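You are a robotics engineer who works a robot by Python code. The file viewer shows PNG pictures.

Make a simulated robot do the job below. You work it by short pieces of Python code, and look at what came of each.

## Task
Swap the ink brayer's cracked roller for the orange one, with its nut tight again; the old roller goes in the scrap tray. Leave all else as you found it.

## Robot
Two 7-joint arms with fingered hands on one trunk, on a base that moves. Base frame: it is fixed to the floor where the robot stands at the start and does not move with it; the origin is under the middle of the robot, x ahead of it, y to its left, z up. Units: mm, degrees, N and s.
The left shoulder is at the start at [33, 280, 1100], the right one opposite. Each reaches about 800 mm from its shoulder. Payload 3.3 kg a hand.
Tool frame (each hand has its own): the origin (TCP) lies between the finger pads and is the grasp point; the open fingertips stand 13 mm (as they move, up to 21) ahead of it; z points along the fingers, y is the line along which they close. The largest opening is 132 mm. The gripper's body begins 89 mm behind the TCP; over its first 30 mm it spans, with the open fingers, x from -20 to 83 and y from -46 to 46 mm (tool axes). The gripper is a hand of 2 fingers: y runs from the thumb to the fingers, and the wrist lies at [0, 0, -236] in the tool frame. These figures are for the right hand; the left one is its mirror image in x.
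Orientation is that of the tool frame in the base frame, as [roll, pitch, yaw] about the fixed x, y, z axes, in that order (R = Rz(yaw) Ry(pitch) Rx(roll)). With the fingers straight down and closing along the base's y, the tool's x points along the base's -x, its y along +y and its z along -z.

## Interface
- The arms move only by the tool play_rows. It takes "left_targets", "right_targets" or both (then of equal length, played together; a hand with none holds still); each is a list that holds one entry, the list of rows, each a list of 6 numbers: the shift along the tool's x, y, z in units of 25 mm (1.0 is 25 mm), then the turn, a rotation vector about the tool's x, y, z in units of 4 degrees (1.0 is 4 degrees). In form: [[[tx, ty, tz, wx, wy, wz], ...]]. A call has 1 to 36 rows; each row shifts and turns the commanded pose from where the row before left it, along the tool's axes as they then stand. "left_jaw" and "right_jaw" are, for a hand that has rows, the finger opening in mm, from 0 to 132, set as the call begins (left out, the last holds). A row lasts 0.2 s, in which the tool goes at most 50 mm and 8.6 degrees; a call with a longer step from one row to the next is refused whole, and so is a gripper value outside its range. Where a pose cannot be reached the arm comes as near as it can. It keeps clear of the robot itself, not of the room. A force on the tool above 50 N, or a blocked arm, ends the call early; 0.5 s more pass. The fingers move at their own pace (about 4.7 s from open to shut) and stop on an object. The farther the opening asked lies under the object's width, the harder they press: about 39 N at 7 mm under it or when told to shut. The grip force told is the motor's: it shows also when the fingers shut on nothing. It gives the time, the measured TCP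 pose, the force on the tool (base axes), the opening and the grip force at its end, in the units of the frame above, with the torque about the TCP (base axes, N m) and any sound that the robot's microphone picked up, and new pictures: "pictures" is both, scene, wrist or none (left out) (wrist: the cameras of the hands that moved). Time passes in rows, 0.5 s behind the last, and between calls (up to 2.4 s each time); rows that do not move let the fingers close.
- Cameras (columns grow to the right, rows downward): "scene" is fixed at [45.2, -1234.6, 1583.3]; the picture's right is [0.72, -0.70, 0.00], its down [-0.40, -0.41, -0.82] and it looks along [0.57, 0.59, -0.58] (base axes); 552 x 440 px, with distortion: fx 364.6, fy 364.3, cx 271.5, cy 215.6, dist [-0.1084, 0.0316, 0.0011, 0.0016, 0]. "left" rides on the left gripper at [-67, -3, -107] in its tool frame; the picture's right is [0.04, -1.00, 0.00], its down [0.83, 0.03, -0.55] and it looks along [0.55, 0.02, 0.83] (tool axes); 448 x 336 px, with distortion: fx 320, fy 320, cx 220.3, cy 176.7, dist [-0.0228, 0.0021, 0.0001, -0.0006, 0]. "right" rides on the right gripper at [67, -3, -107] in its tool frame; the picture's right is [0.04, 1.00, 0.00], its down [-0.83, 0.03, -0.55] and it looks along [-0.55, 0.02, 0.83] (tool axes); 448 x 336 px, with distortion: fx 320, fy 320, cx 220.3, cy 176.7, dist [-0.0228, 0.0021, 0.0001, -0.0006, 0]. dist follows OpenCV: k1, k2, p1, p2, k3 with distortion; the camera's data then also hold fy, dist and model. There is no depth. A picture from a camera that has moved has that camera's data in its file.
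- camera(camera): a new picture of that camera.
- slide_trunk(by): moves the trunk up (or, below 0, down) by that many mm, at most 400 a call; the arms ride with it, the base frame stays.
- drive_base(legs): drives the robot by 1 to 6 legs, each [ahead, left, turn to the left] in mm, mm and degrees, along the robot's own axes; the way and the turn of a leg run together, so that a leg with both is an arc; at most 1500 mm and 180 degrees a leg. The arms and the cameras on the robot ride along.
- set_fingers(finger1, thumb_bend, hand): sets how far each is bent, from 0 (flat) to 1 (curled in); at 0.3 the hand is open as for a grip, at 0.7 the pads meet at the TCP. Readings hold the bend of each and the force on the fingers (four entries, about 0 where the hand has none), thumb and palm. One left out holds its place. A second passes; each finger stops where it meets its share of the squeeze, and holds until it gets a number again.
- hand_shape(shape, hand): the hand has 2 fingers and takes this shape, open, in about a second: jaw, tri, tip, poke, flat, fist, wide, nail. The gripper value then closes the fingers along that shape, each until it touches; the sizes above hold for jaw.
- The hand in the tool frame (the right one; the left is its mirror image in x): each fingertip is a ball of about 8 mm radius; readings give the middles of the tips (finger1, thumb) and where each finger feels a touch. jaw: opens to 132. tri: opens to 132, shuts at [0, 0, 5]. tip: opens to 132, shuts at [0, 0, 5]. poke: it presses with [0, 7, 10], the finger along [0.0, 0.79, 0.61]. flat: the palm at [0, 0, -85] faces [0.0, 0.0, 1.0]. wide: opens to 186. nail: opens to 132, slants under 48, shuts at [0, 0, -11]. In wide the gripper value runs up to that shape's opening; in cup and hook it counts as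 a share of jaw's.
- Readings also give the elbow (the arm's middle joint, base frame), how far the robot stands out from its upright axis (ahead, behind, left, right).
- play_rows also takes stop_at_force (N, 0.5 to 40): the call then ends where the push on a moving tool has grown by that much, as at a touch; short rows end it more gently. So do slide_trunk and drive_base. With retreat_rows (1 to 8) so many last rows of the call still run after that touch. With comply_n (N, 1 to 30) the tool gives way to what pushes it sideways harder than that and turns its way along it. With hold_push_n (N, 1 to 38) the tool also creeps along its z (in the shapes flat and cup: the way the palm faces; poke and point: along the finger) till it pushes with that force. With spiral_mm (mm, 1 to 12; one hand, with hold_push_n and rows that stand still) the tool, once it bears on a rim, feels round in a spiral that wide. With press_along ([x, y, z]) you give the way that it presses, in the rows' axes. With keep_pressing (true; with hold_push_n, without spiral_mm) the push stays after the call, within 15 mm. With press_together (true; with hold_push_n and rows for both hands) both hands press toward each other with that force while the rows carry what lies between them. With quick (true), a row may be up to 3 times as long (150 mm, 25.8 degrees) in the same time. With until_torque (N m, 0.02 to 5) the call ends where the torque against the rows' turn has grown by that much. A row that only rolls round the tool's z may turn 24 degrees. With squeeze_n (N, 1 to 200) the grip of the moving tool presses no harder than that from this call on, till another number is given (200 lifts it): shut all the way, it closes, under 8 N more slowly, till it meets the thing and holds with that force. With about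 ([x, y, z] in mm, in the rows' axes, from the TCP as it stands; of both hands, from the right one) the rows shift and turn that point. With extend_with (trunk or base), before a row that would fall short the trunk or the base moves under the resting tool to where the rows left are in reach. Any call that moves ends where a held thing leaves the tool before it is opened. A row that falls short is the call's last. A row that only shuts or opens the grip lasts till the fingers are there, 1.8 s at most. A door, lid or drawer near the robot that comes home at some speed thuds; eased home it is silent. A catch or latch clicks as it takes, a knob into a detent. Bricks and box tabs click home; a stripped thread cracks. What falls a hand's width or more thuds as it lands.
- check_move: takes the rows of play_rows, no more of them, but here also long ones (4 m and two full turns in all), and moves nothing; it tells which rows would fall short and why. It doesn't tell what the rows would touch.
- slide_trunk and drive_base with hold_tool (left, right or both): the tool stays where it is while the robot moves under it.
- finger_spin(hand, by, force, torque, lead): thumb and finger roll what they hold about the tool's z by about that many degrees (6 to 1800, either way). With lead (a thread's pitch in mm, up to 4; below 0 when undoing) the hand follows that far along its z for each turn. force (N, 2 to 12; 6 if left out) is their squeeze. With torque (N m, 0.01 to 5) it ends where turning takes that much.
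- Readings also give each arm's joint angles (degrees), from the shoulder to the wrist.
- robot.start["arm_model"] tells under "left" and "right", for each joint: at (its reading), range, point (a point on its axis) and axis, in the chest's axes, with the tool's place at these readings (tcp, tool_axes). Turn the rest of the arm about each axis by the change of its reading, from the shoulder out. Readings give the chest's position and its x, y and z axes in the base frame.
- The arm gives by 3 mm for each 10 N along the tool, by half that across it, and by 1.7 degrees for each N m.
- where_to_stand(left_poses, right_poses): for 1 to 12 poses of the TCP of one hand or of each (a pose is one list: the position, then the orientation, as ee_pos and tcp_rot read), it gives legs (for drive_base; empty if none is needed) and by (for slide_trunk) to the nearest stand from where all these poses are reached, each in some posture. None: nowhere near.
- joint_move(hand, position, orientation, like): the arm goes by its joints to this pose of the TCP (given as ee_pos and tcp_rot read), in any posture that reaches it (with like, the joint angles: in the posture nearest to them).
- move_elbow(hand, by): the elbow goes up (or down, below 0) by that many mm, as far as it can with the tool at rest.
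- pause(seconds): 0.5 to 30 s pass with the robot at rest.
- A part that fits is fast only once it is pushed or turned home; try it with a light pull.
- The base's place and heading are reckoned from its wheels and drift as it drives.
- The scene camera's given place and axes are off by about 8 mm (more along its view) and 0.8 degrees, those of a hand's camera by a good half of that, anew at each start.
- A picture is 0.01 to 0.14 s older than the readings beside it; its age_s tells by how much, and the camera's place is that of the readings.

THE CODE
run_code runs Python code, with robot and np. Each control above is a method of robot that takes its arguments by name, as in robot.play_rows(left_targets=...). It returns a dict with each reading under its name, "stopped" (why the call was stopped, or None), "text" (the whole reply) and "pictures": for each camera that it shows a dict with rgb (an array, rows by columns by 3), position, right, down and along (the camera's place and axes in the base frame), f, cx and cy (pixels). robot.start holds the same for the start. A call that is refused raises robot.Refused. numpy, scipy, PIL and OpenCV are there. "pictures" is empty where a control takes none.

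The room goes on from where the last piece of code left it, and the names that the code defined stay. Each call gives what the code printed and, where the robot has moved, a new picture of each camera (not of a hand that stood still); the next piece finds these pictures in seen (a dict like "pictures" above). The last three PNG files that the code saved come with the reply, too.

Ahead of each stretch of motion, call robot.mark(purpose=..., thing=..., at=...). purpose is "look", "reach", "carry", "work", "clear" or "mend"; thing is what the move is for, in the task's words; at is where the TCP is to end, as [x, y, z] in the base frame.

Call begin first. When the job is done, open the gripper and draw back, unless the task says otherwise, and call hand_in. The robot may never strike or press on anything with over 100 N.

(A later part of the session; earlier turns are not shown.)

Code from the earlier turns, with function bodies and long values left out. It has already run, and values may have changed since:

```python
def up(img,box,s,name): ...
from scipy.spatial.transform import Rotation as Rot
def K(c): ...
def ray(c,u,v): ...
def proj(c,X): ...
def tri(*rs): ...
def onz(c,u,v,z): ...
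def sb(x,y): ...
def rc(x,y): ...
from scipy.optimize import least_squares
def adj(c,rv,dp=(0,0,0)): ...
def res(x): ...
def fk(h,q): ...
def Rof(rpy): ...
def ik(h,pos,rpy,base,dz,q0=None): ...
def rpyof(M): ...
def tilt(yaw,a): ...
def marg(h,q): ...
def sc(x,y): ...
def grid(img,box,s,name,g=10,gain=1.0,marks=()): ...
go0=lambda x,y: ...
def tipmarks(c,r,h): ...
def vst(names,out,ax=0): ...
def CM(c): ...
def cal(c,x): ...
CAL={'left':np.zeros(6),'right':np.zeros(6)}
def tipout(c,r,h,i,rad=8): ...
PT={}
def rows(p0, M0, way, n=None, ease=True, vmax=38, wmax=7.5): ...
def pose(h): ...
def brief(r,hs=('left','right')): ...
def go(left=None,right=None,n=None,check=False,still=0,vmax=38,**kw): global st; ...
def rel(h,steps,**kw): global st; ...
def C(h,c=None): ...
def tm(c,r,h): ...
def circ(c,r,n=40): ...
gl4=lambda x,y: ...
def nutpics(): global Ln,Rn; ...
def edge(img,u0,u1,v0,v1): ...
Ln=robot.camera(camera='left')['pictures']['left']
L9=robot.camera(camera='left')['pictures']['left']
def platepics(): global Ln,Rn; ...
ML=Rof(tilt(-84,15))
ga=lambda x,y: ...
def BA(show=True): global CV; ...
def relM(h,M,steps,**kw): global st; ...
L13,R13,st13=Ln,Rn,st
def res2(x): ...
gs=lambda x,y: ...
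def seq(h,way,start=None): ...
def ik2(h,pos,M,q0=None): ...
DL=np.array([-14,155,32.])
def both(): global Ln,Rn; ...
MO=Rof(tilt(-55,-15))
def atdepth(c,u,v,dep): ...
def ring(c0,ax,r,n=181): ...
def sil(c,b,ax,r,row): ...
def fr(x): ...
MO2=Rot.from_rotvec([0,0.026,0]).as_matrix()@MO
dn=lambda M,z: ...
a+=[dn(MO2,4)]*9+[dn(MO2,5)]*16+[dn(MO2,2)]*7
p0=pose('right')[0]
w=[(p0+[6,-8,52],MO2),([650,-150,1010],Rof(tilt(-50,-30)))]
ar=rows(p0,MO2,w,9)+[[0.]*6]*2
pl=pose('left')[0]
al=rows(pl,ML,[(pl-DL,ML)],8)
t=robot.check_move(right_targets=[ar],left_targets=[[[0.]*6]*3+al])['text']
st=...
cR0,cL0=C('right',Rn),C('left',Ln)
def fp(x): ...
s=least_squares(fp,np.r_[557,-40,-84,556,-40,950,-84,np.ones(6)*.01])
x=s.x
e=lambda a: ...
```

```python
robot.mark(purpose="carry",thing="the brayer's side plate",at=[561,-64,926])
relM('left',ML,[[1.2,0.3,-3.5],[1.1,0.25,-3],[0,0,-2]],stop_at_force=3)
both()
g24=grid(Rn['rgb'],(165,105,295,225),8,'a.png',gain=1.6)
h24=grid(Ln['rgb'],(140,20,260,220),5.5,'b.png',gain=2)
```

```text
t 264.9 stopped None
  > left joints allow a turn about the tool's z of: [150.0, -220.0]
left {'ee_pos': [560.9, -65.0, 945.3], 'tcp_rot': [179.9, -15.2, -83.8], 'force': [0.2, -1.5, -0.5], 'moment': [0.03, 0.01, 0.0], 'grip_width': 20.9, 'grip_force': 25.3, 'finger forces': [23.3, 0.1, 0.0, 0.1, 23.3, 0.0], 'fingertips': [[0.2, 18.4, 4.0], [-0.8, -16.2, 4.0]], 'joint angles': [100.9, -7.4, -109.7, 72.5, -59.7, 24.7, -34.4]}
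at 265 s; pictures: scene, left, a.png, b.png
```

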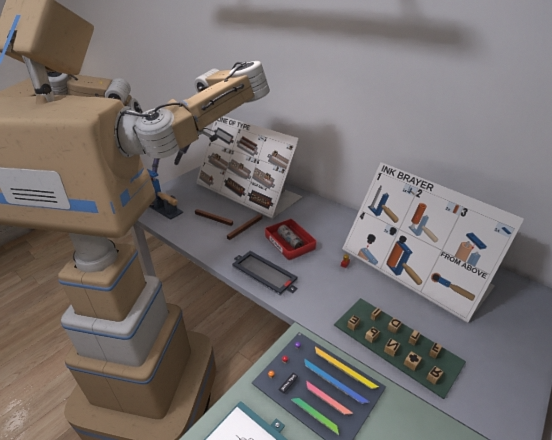

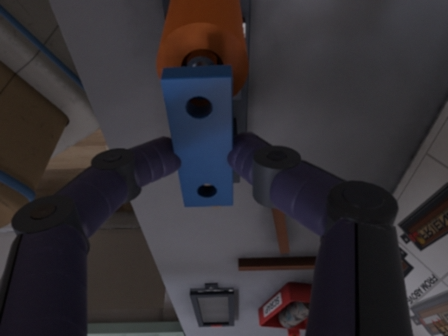

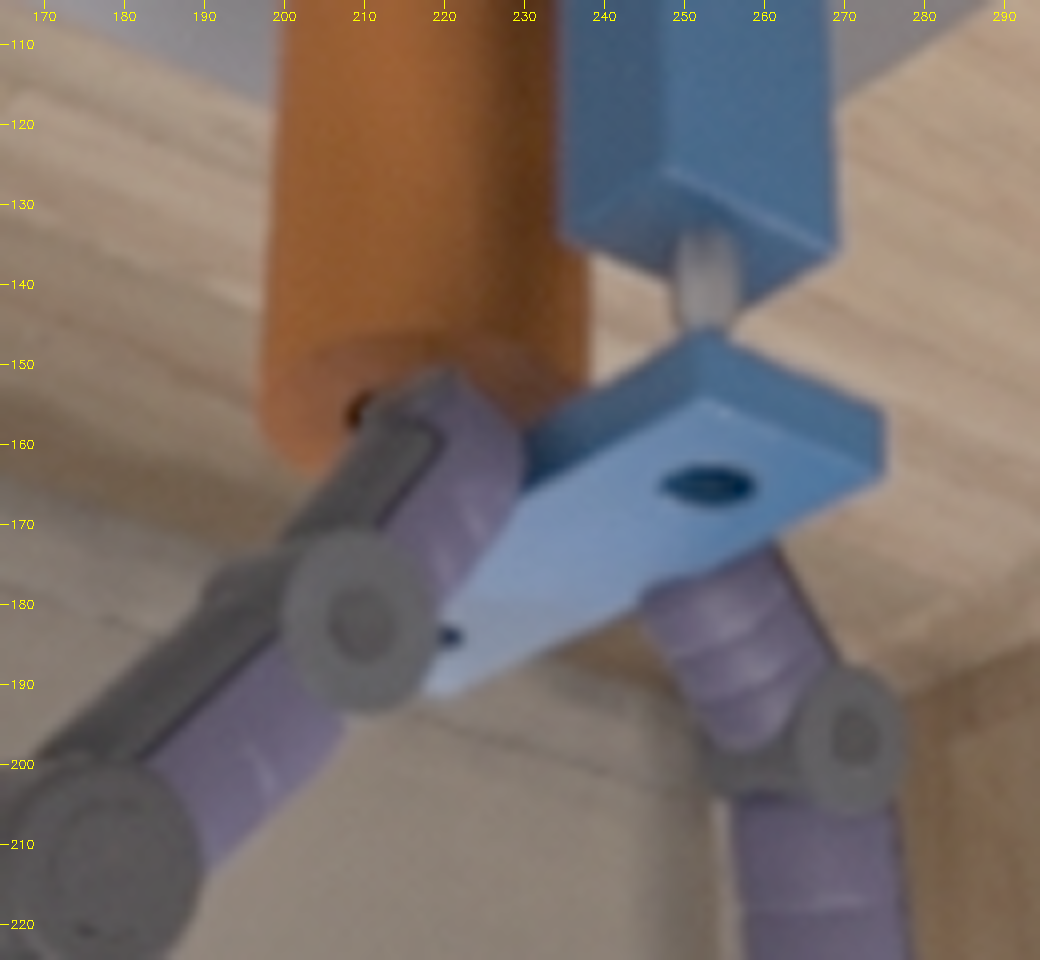

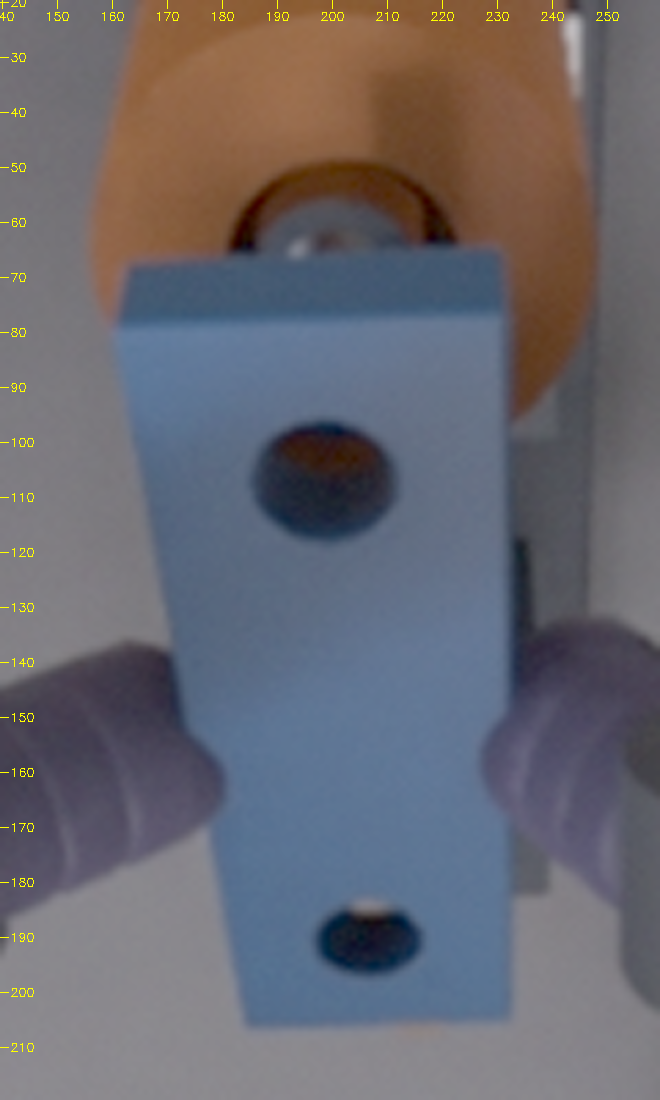

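```python
robot.mark(purpose="work",thing="the brayer's side plate",at=[561,-64.5,926])
relM('left',ML,[[0.2,0.1,-2]]+[[0,0,-2]]*11,stop_at_force=4)
both()
g24=grid(Rn['rgb'],(165,95,295,215),8,'a.png',gain=1.6,marks=proj(C('right',Rn),[PT[k]+[1.2,-.2,0] for k in PT if k.startswith('p')]))
h24=grid(Ln['rgb'],(130,60,290,230),6,'b.png',gain=2)
```

```text
t 267.8 stopped stopped in row 12 (left hand): the force on the tool changed by as much as was asked; the commanded pose now lies on the row's line, as far along as the tool got
  > left joints allow a turn about the tool's z of: [140.0, -220.0]
  > stopped in row 12 (left hand): the force on the tool changed by as much as was asked; the commanded pose now lies on the row's line, as far along as the tool got
left {'ee_pos': [562.7, -64.7, 926.5], 'tcp_rot': [179.9, -15.2, -83.8], 'force': [-0.5, 0.6, 1.6], 'moment': [0.03, 0.04, -0.01], 'grip_width': 21.5, 'grip_force': 25.3, 'finger forces': [24.6, 0.1, 0.0, 0.0, 24.0, 0.0], 'fingertips': [[0.2, 18.4, 4.0], [-0.3, -15.1, 3.4]], 'joint angles': [98.5, -8.3, -111.2, 70.6, -58.4, 23.7, -35.5]}
at 268 s; pictures: scene, left, a.png, b.png
```

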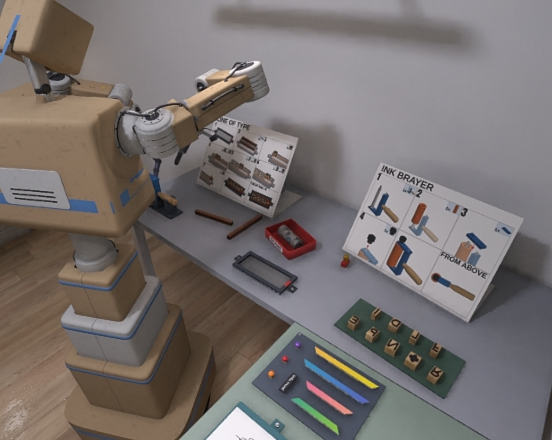

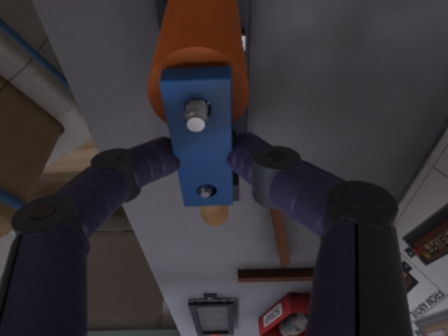

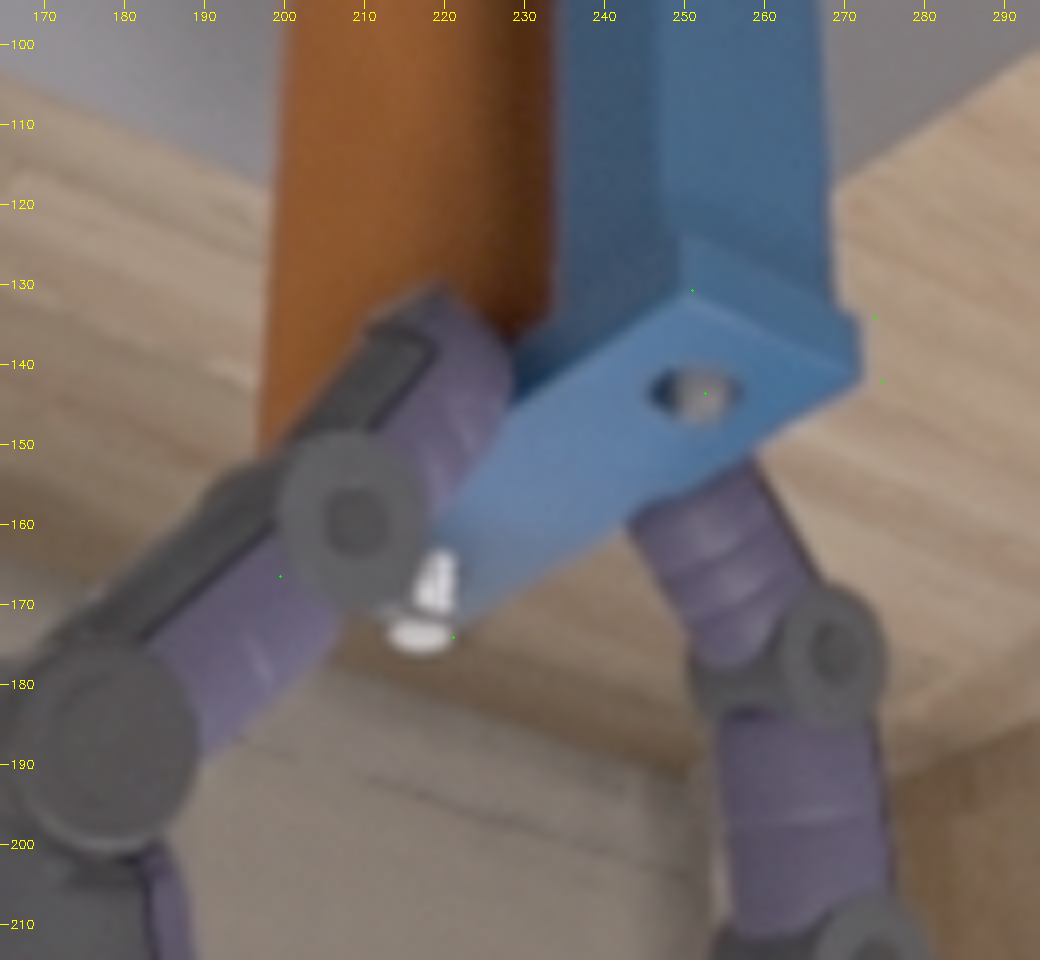

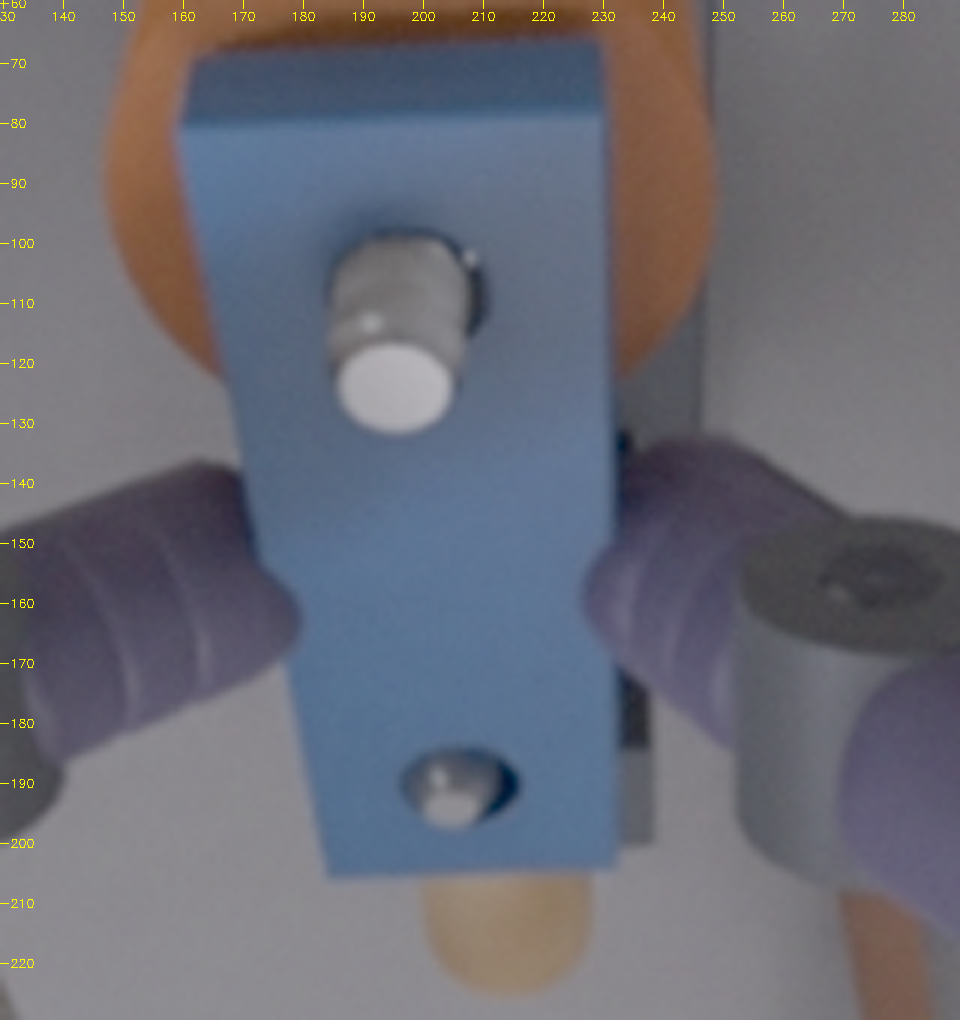

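```python
L25,R25=Ln,Rn
p0=pose('left')[0];MN=Rof([180,0,-44])
w=[(p0+[-1,6,30],ML),([522,-12,960],Rof(tilt(-58,3))),([504.7,10.8,930],MN),([504.7,10.8,845],MN)]
n=rows(p0,pose('left')[1],w);a=rows(p0,pose('left')[1],w,n)
t=robot.check_move(left_targets=[a])['text'];print(n,t)
if 'fall short' not in t:
    robot.mark(purpose="clear",thing="the brayer's side plate",at=[561,-59,956])
    relM('left',ML,[[0,0,0]]*2,left_jaw=40)
    robot.mark(purpose="reach",thing="the brayer's nut",at=[504.7,10.8,818.5])
    st=robot.play_rows(left_targets=[a]);brief(st,['left'])
    both()
    g26=grid(Rn['rgb'],(165,95,295,215),8,'a.png',gain=1.6)
    cn=C('left',L9);NT=onz(cn,206.3,161.3,819.3);print(NT)
    h26=grid(Ln['rgb'],(130,70,290,210),6,'b.png',gain=2.2,marks=proj(C('left',Ln),circ(NT,13.3)))
```

```text
11 every row is in reach
left fingertips at the last pose, as now bent (base frame): [[492.0, -2.0, 840.0], [515.0, 22.0, 840.0]]
t 269.1 stopped None
  > left joints allow a turn about the tool's z of: [140.0, -220.0]
left {'ee_pos': [561.7, -63.6, 924.6], 'tcp_rot': [179.9, -15.2, -83.8], 'force': [0.1, -1.4, -1.0], 'moment': [0.01, -0.02, 0.0], 'grip_width': 38.4, 'grip_force': 0.1, 'finger forces': [0.1, 0.0, 0.0, 0.0, 0.0, 0.0], 'fingertips': [[-0.2, 28.3, 5.4], [0.2, -28.1, 5.3]], 'joint angles': [98.5, -8.3, -111.3, 70.6, -58.4, 23.5, -35.5]}
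t 271.6 stopped None
  > left joints allow a turn about the tool's z of: [190.0, -180.0]
left {'ee_pos': [504.4, 12.3, 842.5], 'tcp_rot': [179.8, 0.1, -44.4], 'force': [-0.6, 0.1, 0.0], 'moment': [-0.02, 0.0, 0.0], 'grip_width': 38.1, 'grip_force': 0.0, 'finger forces': [0.0, 0.0, 0.0, 0.0, 0.1, 0.0], 'fingertips': [[-0.2, 28.3, 5.4], [0.2, -28.1, 5.3]], 'joint angles': [90.9, -3.4, -116.5, 80.3, -63.8, 4.2, 4.7]}
[505.49   9.84 819.3 ]
at 272 s; pictures: scene, left, a.png, b.png
```

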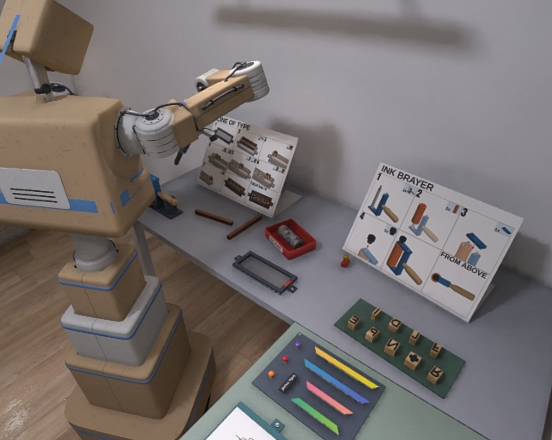

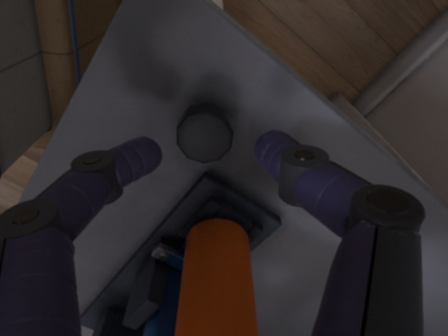

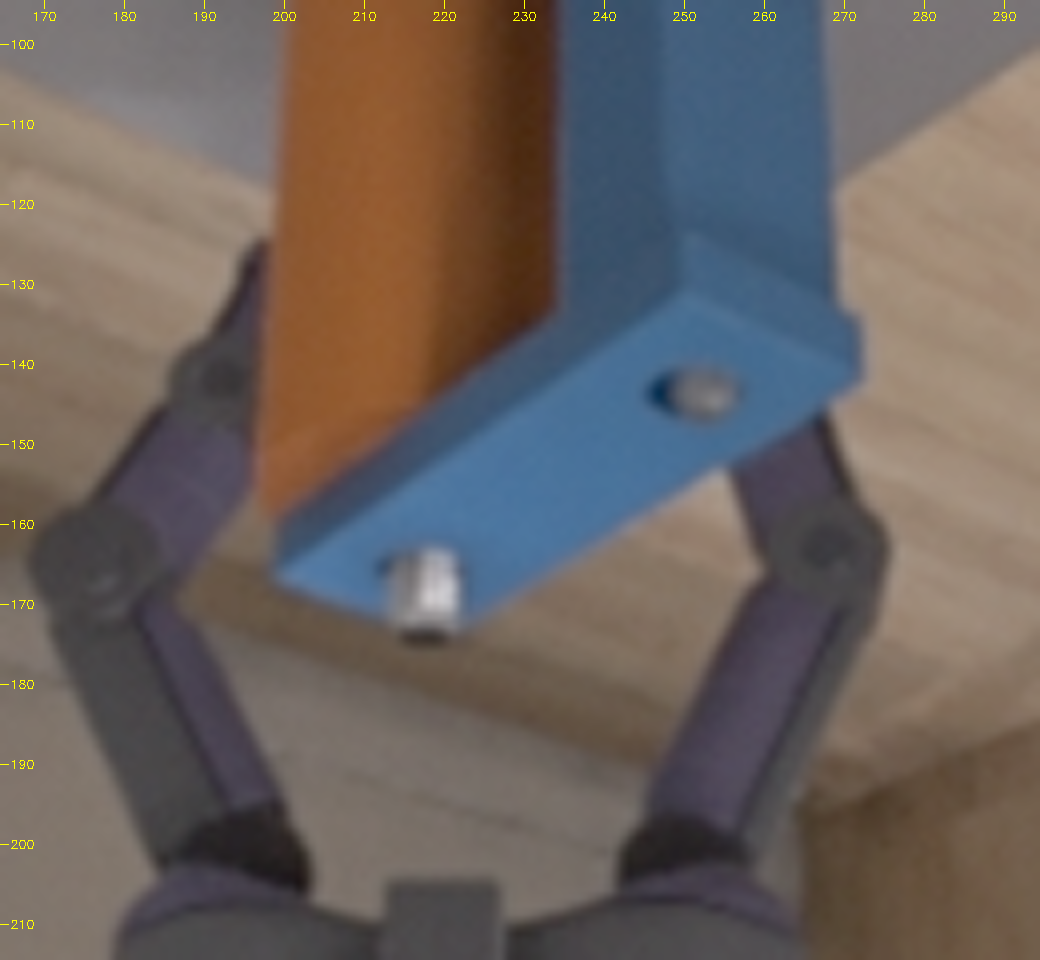

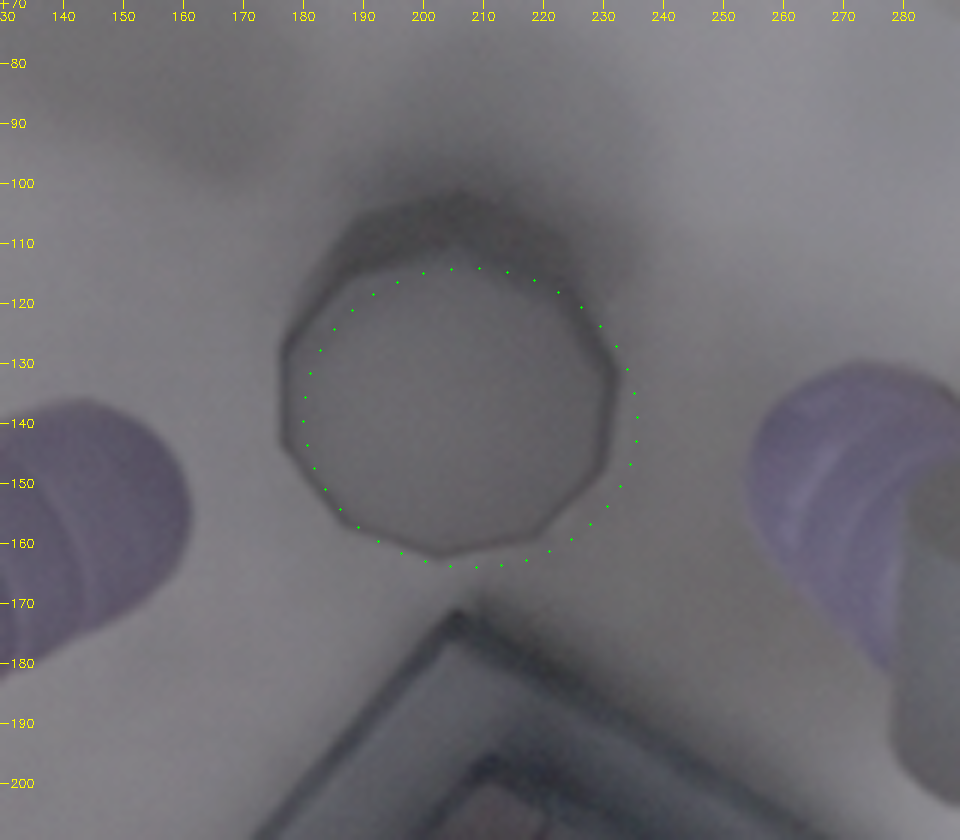

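```python
L26,R26=Ln,Rn
c=C('left',Ln);print(c['position'],cn['position'])
dz=-24.8
h9=cn['position'][2]-819.3
v9=onz(cn,206.6,160.5,819.3)-cn['position'];v=onz(c,204.3,137,c['position'][2]-h9+dz)-c['position'];d=v-v9;print(d)
robot.mark(purpose="reach",thing="the brayer's nut",at=[504.7,10.8,818.5])
relM('left',MN,[d*[.5,.5,.3],d*[.5,.5,.35],d*[0,0,.25],d*[0,0,.1]],left_jaw=35)
both()
grid(Ln['rgb'],(140,100,280,210),5,'a1.png',gain=2.2)
grid(L9['rgb'],(140,100,280,210),5,'a2.png',gain=2.2)
vst(['a1.png','a2.png'],'a.png',1)
```

```text
[461.47  64.21 956.77] [462.02  61.82 934.  ]
[ -1.14  -3.43 -24.8 ]
t 272.7 stopped None
  > left joints allow a turn about the tool's z of: [190.0, -180.0]
left {'ee_pos': [503.4, 7.3, 819.2], 'tcp_rot': [179.8, 0.1, -44.4], 'force': [0.2, -0.4, 0.3], 'moment': [0.02, 0.0, 0.02], 'grip_width': 34.2, 'grip_force': 0.0, 'finger forces': [0.0, 0.1, 0.0, 0.0, 0.0, 0.0], 'fingertips': [[-0.6, 24.6, 4.7], [-0.2, -25.8, 4.7]], 'joint angles': [87.5, -4.6, -118.2, 77.6, -61.9, 2.3, 3.6]}
at 273 s; pictures: scene, left, a.png
```

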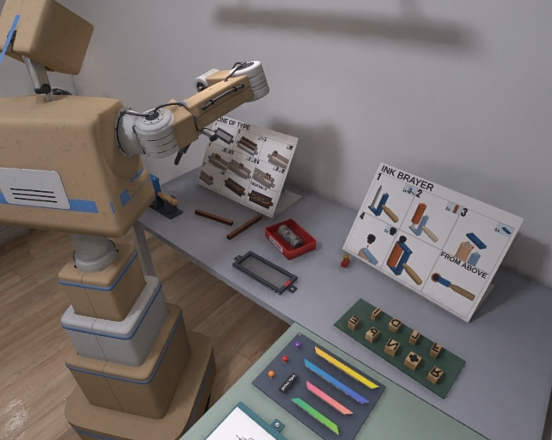

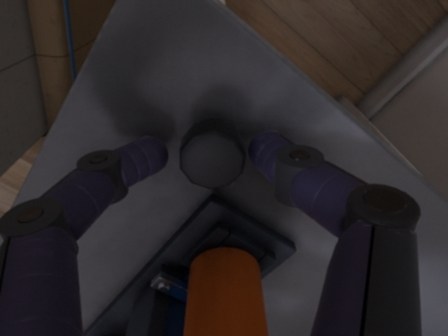

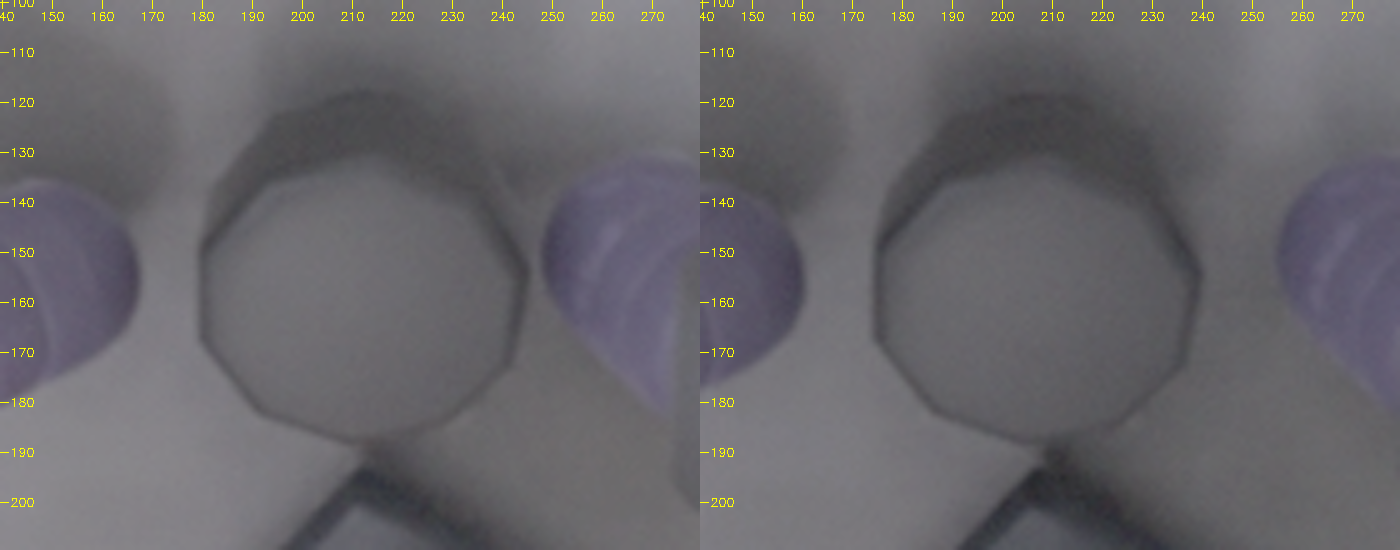

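```python
robot.mark(purpose="reach",thing="the brayer's nut",at=[504.7,9.5,818.8])
relM('left',MN,[[1.0,1.05,0]])
relM('left',MN,[[0,0,0]]*3,left_jaw=0,squeeze_n=20)
L27=robot.camera(camera='left')['pictures']['left']
p0=np.array([504.7,9.5,818.8]);M0=pose('left')[1]
w=[(p0+[0,0,120],MN),([520,-5,972],Rof([180,0,0])),([552,-35,972],Rof([180,0,80])),([558.2,-39.6,962],Rof([180,0,100]))]
n=rows(p0,M0,w);a=rows(p0,M0,w,n)
t=robot.check_move(left_targets=[a])['text'];print(n,t)
if 'fall short' not in t and 21<st['left_grip_width']<27:
    robot.mark(purpose="carry",thing="the brayer's nut",at=[558.2,-39.6,953])
    st=robot.play_rows(left_targets=[a]);brief(st,['left'])
both()
g28=grid(Rn['rgb'],(165,125,285,235),9,'a.png',gain=1.7)
grid(Ln['rgb'],(140,10,280,210),5,'a1.png',gain=2.2)
grid(L27['rgb'],(140,10,280,210),5,'a2.png',gain=2.2)
vst(['a1.png','a2.png'],'b.png',1)
```

```text
t 273.3 stopped None
  > left joints allow a turn about the tool's z of: [190.0, -180.0]
left {'ee_pos': [504.7, 9.4, 818.1], 'tcp_rot': [179.8, 0.1, -44.4], 'force': [0.1, 0.9, -0.5], 'moment': [-0.03, 0.01, 0.03], 'grip_width': 34.2, 'grip_force': 0.1, 'finger forces': [0.0, 0.0, 0.1, 0.0, 0.0, 0.0], 'fingertips': [[-0.6, 24.6, 4.7], [-0.2, -25.8, 4.7]], 'joint angles': [87.5, -4.7, -118.3, 77.0, -61.8, 2.6, 3.2]}
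t 274.7 stopped None
  > left joints allow a turn about the tool's z of: [190.0, -180.0]
left {'ee_pos': [504.7, 9.4, 818.1], 'tcp_rot': [179.9, 0.1, -44.4], 'force': [-0.4, -0.1, 0.1], 'moment': [0.02, 0.01, 0.0], 'grip_width': 24.2, 'grip_force': 20.1, 'finger forces': [17.0, 0.0, 0.0, 0.0, 17.1, 0.0], 'fingertips': [[0.1, 18.6, 3.9], [0.2, -17.9, 4.5]], 'joint angles': [87.5, -4.7, -118.3, 77.0, -61.8, 2.5, 3.2]}
25 every row is in reach
left fingertips at the last pose, as now bent (base frame): [[577.0, -36.0, 959.0], [540.0, -43.0, 958.0]]
t 280.2 stopped None
  > left joints allow a turn about the tool's z of: [20.0, -30.0]
left {'ee_pos': [558.3, -39.2, 962.9], 'tcp_rot': [179.6, 0.0, 100.1], 'force': [0.5, 0.0, 0.0], 'moment': [0.0, 0.01, 0.0], 'grip_width': 24.2, 'grip_force': 20.1, 'finger forces': [17.2, 0.0, 0.0, 0.0, 17.2, 0.1], 'fingertips': [[0.1, 18.6, 3.9], [0.2, -17.9, 4.5]], 'joint angles': [105.3, -15.9, -109.1, 67.7, -73.4, 21.0, 149.0]}
at 280 s; pictures: scene, left, a.png, b.png
```

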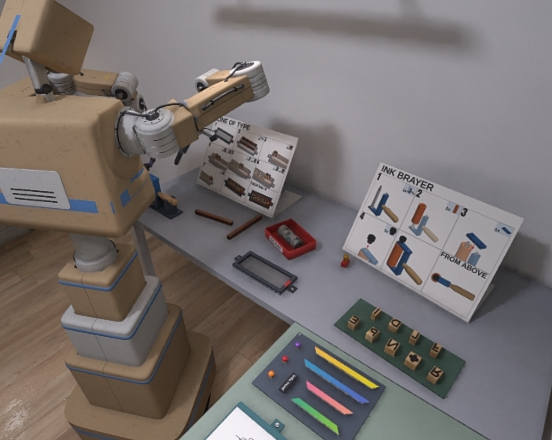

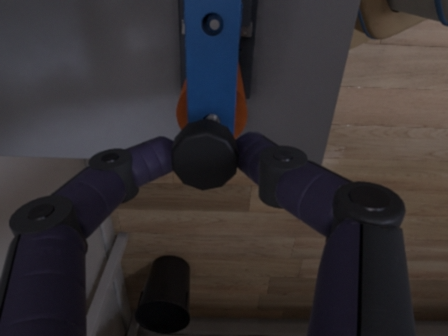

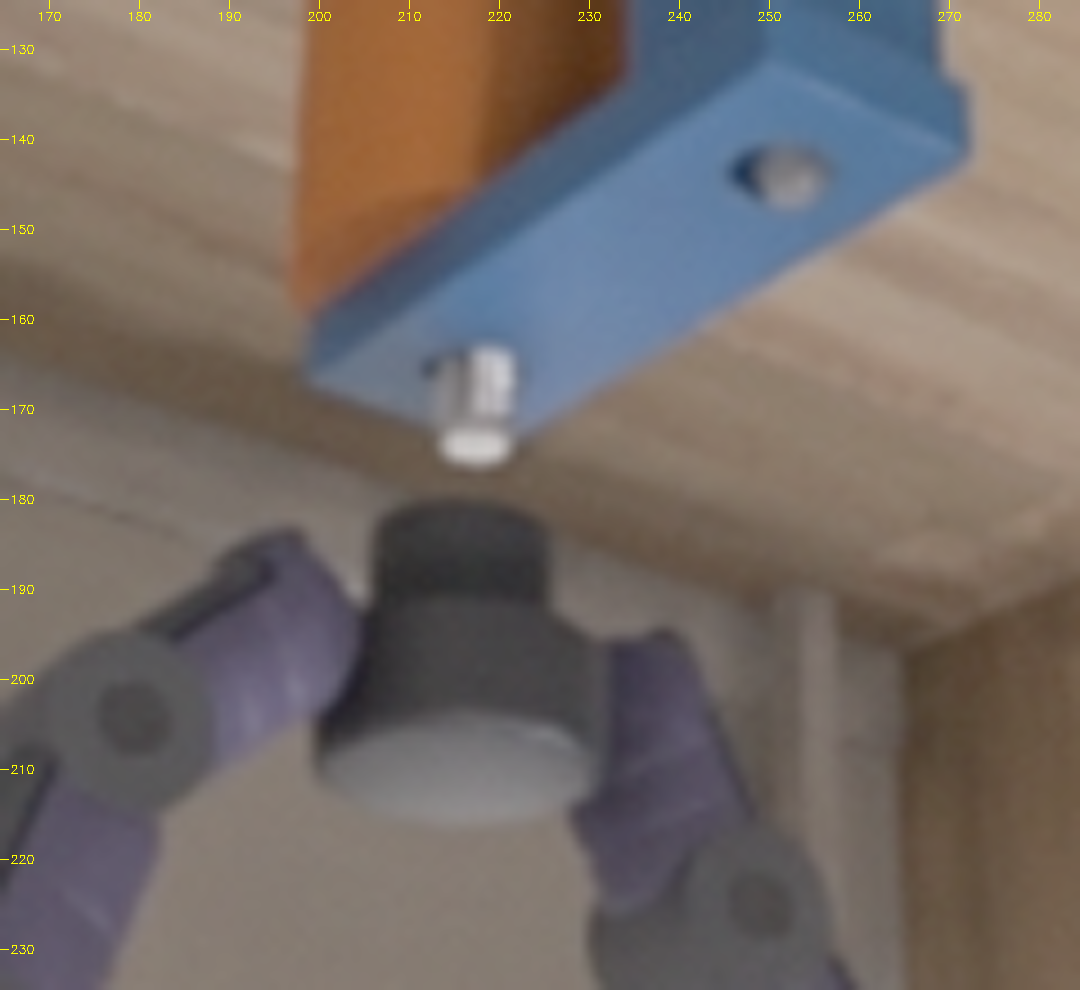

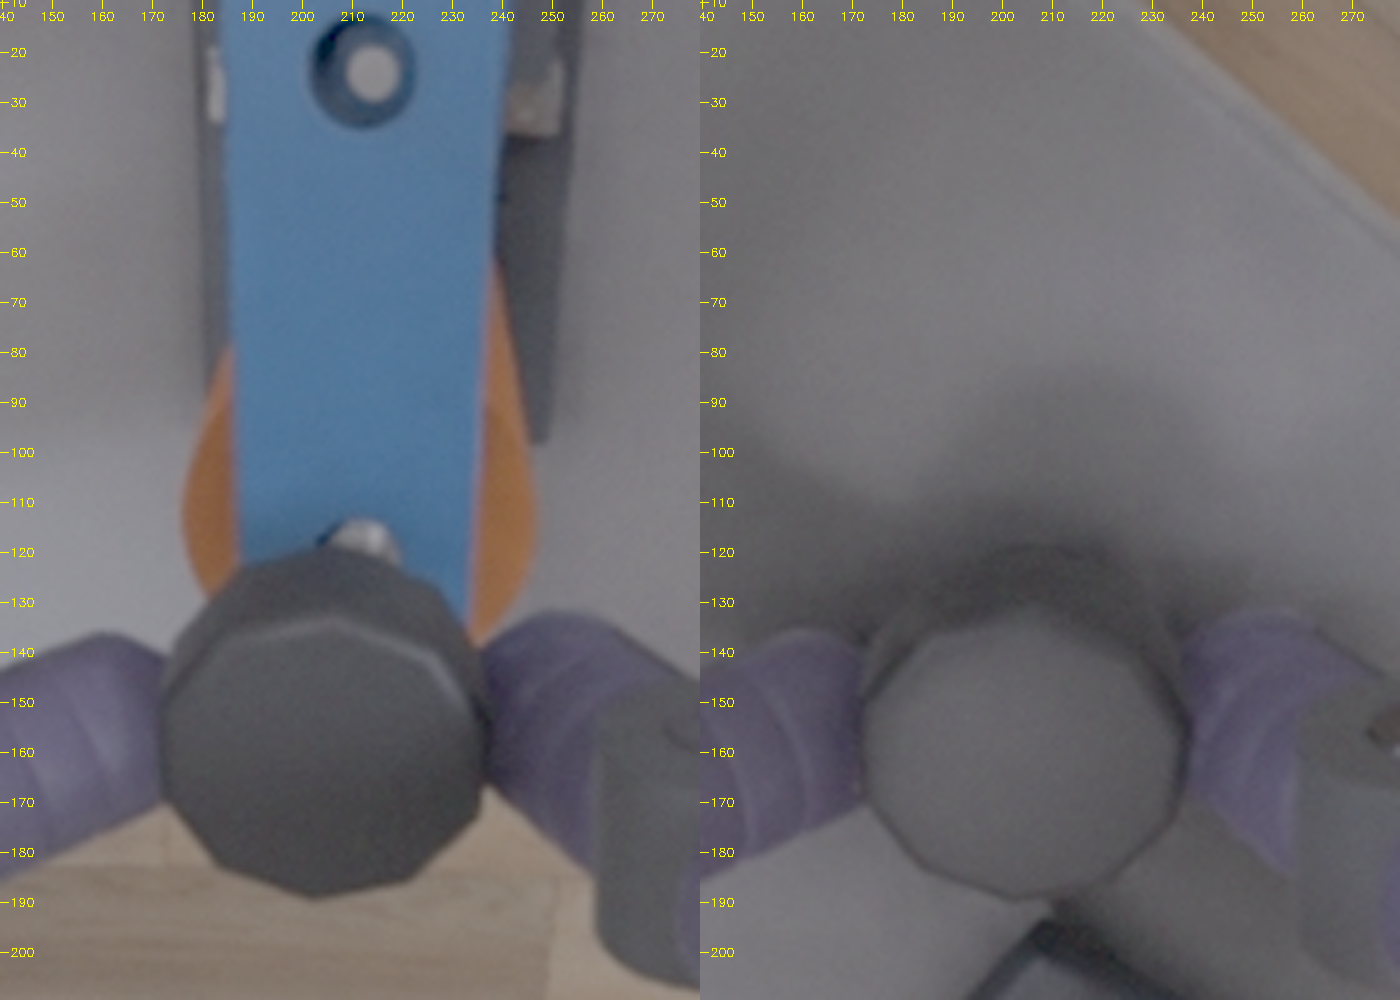

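```python
L28,R28,st28=Ln,Rn,st
cR0,cL0=C('right',Rn),C('left',Ln);Z=np.array([0,0,1.])
def fn(x):
    cR=adj(cR0,[0,0,0],x[7:10]);cL=adj(cL0,[0,0,0],[0,0,x[10]])
    A_=np.array([x[0],x[1],932.7]);T=x[2:5];ax=np.array([x[5]/100,x[6]/100,1]);ax/=np.linalg.norm(ax)
    bR=proj(cR,ring(T-22.5*ax,ax,8.3));bL=proj(cL,ring(T-22.5*ax,ax,8.3));aL=proj(cL,ring(A_-[0,0,8],Z,4.2))
    r=list(proj(cR,A_)[0]-[217.2,174])+list(proj(cR,T)[0]-[215.5,209.7])+list(proj(cL,T)[0]-[204.3,161.6])
    r+=[(bR[:,0].min()+bR[:,0].max())/2-215.9,bR[:,1].min()-179.8,bL[:,1].min()-118.8,(bL[bL[:,1].argmin(),0]-207.5)/4,aL[:,1].min()-113.3,aL[:,0].max()-220]
    r+=list((proj(cL,A_+np.r_[46*e(-84),-6])[0]-[214.2,24.3])/2)
    return np.r_[np.array(r)/.4,x[7:]/1.3,x[5:7]/3]
s=least_squares(fn,np.r_[558,-40,558,-40,964,np.ones(6)*.01],diff_step=None);x=s.x;print(x,s.fun)
dxy=x[:2]-(x[2:4]-.225*x[5:7]);print('offset',dxy,'gap',x[4]-22.5-932.7)
M=pose('left')[1]
mv=[[float(v) for v in np.r_[M.T@np.r_[dxy,-11]/25,0,0,0]]]
print(robot.check_move(left_targets=[mv+[[0,0,0,0,0,3.75]]*18])['text'])
print(robot.check_move(left_targets=[mv+[[0,0,0,0,0,2]]*34])['text'])
print(robot.check_move(left_targets=[mv+[[0,0,0,0,0,6]]*11+[[0,0,0,0,0,-6]]*11+[[0,0,0,0,0,6]]*11])['text'])
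```

```text
[556.85 -39.15 558.94 -40.08 966.5   -0.22   0.95  -0.75   0.06   0.41
   0.44] [ 0.68 -0.34 -1.   -0.79  0.36 -0.52  0.48  1.25  0.23 -0.95  0.93  0.26
 -0.89 -0.9  -0.58  0.05  0.31  0.34 -0.07  0.32]
offset [-2.14  1.14] gap 11.296233131778763
every row is in reach
left fingertips at the last pose, as now bent (base frame): [[552.0, -20.0, 947.0], [559.0, -56.0, 947.0]]
every row is in reach
left fingertips at the last pose, as now bent (base frame): [[553.0, -20.0, 947.0], [558.0, -57.0, 947.0]]
every row is in reach
left fingertips at the last pose, as now bent (base frame): [[550.0, -21.0, 947.0], [561.0, -56.0, 947.0]]
at 280 s; pictures: scene
```

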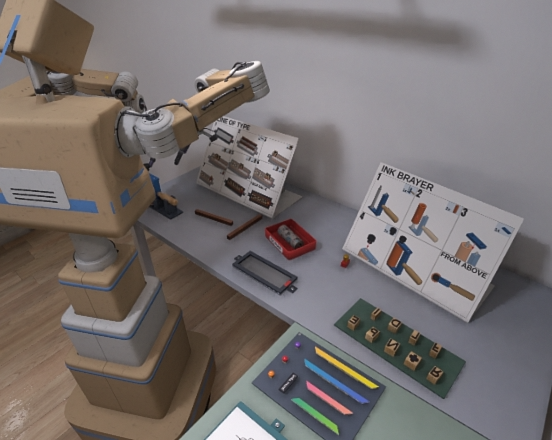

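```python
robot.mark(purpose="carry",thing="the brayer's nut",at=[556.5,-38.5,950])
relM('left',M,[[-1.1,0.55,-3.5],[-1.0,0.5,-3],[0,0,-2]]+[[0,0,-1]]*9,stop_at_force=3)
def np2():
    both()
    grid(Rn['rgb'],(165,115,285,225),9,'a.png',gain=1.7)
    grid(Ln['rgb'],(130,70,290,230),6,'b.png',gain=2.2)
np2()
```

```text
t 282.9 stopped stopped in row 11 (left hand): the force on the tool changed by as much as was asked; the commanded pose now lies on the row's line, as far along as the tool got
  > left joints allow a turn about the tool's z of: [30.0, -30.0]
  > stopped in row 11 (left hand): the force on the tool changed by as much as was asked; the commanded pose now lies on the row's line, as far along as the tool got
left {'ee_pos': [556.0, -38.3, 949.1], 'tcp_rot': [179.6, 0.0, 100.0], 'force': [-1.7, 1.2, 2.0], 'moment': [0.01, 0.01, 0.02], 'grip_width': 24.6, 'grip_force': 20.3, 'finger forces': [17.8, 0.1, 0.2, 0.0, 18.2, 0.1], 'fingertips': [[0.1, 18.6, 3.9], [0.2, -17.9, 4.5]], 'joint angles': [103.4, -15.6, -109.8, 68.2, -72.5, 19.1, 149.2]}
at 283 s; pictures: scene, left, a.png, b.png
```

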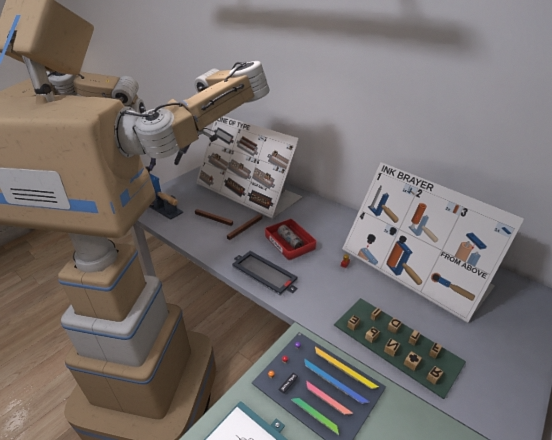

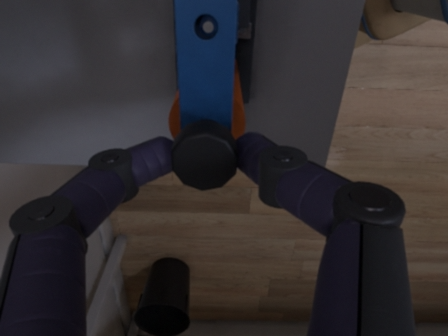

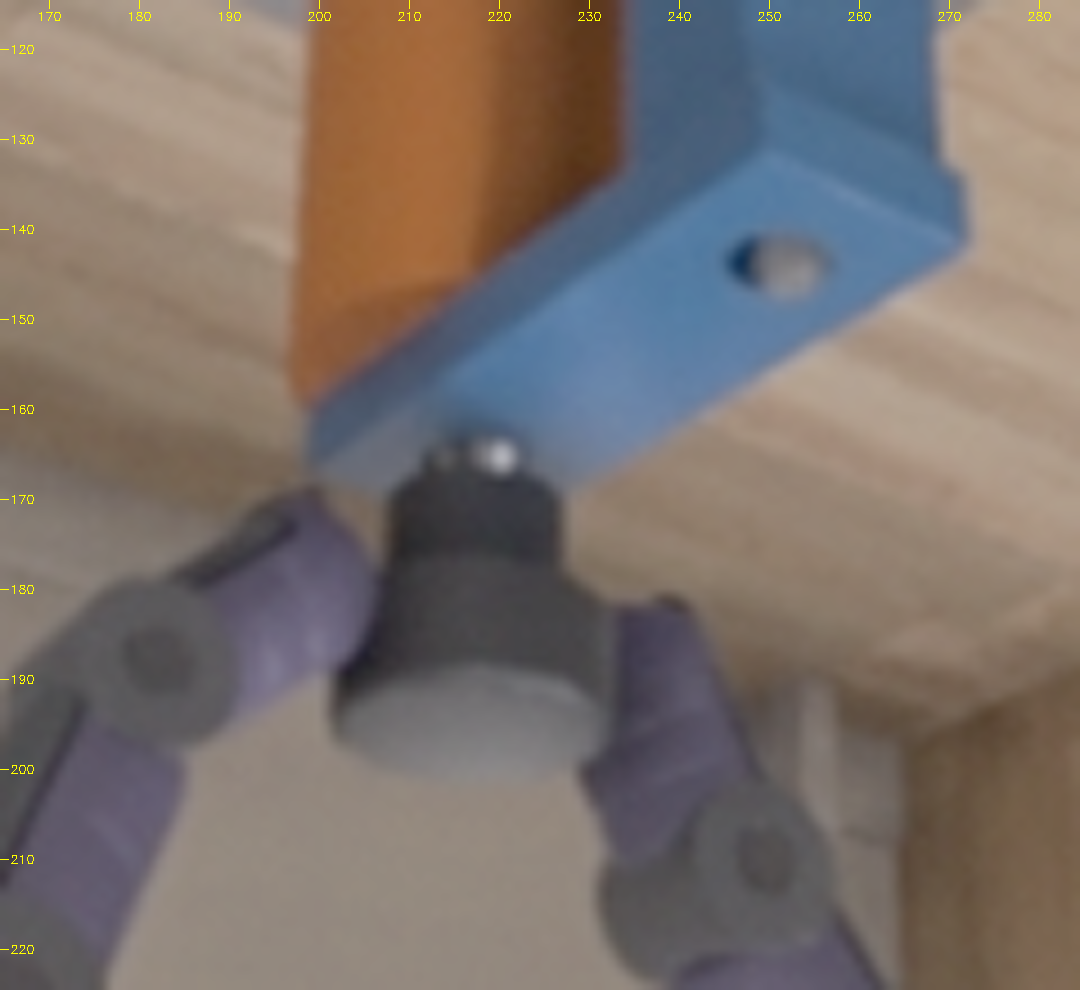

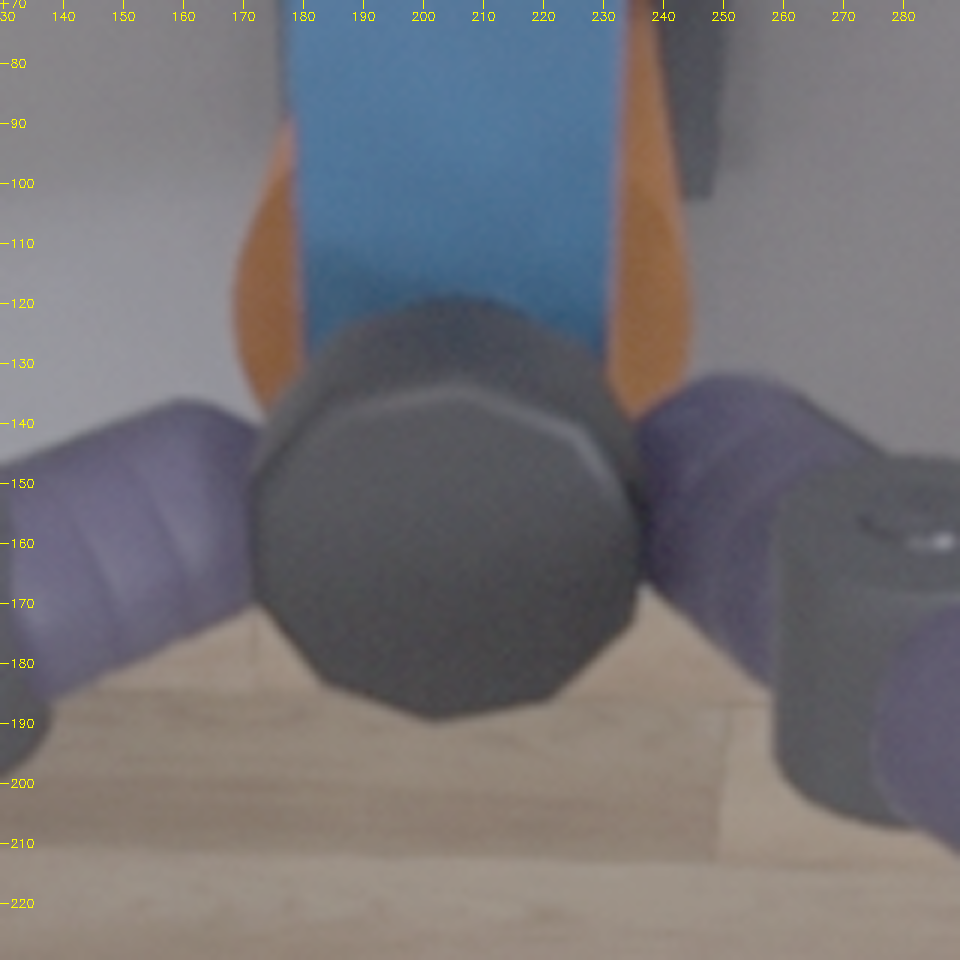

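```python
L29,R29=Ln,Rn
cn_={'position':np.array([-66.6,-3.0,-107.4]),'right':np.array([0.0405,-0.9992,0.0007]),'down':np.array([0.8324,0.0334,-0.5532]),'along':np.array([0.5527,0.023,0.8331]),'f':320.,'cx':220.3,'cy':176.7,'dist':Ln['dist']}
ct=cal(cn_,CAL['left']);print([onz(ct,204.3,161.6,z) for z in(-1,-2,-3)])
robot.mark(purpose="work",thing="the brayer's nut",at=[556.3,-38.6,948])
st=robot.play_rows(left_targets=[[[0,0,0,0,0,3.75]]*18],hold_push_n=4,until_torque=0.15);brief(st,['left'])
np2()
print(edge(R29['rgb'],213,222,196,207),edge(Rn['rgb'],213,222,195,206))
```

```text
[array([ 0.72,  0.72, -1.  ]), array([ 0.13,  0.64, -2.  ]), array([-0.46,  0.56, -3.  ])]
t 286.1 stopped stopped in row 14 (left hand): the arm was blocked (arm near the robot's body); the commanded pose is now the measured one
  > left joints allow a turn about the tool's z of: [0.0, -210.0]
  > stops so far: 1
  > stopped in row 14 (left hand): the arm was blocked (arm near the robot's body); the commanded pose is now the measured one
left {'ee_pos': [556.5, -40.0, 948.8], 'tcp_rot': [-179.6, -0.4, -79.3], 'force': [0.9, -1.8, 2.6], 'moment': [-0.04, 0.01, -0.04], 'grip_width': 24.6, 'grip_force': 20.1, 'finger forces': [18.3, 0.0, 0.0, 0.0, 18.8, 0.0], 'fingertips': [[0.1, 18.6, 3.9], [0.2, -17.9, 4.5]], 'joint angles': [111.1, -17.6, -122.5, 74.0, -56.4, 28.3, -20.2]}
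198.89165545087485 197.12962962962965
at 286 s; pictures: scene, left, a.png, b.png
```

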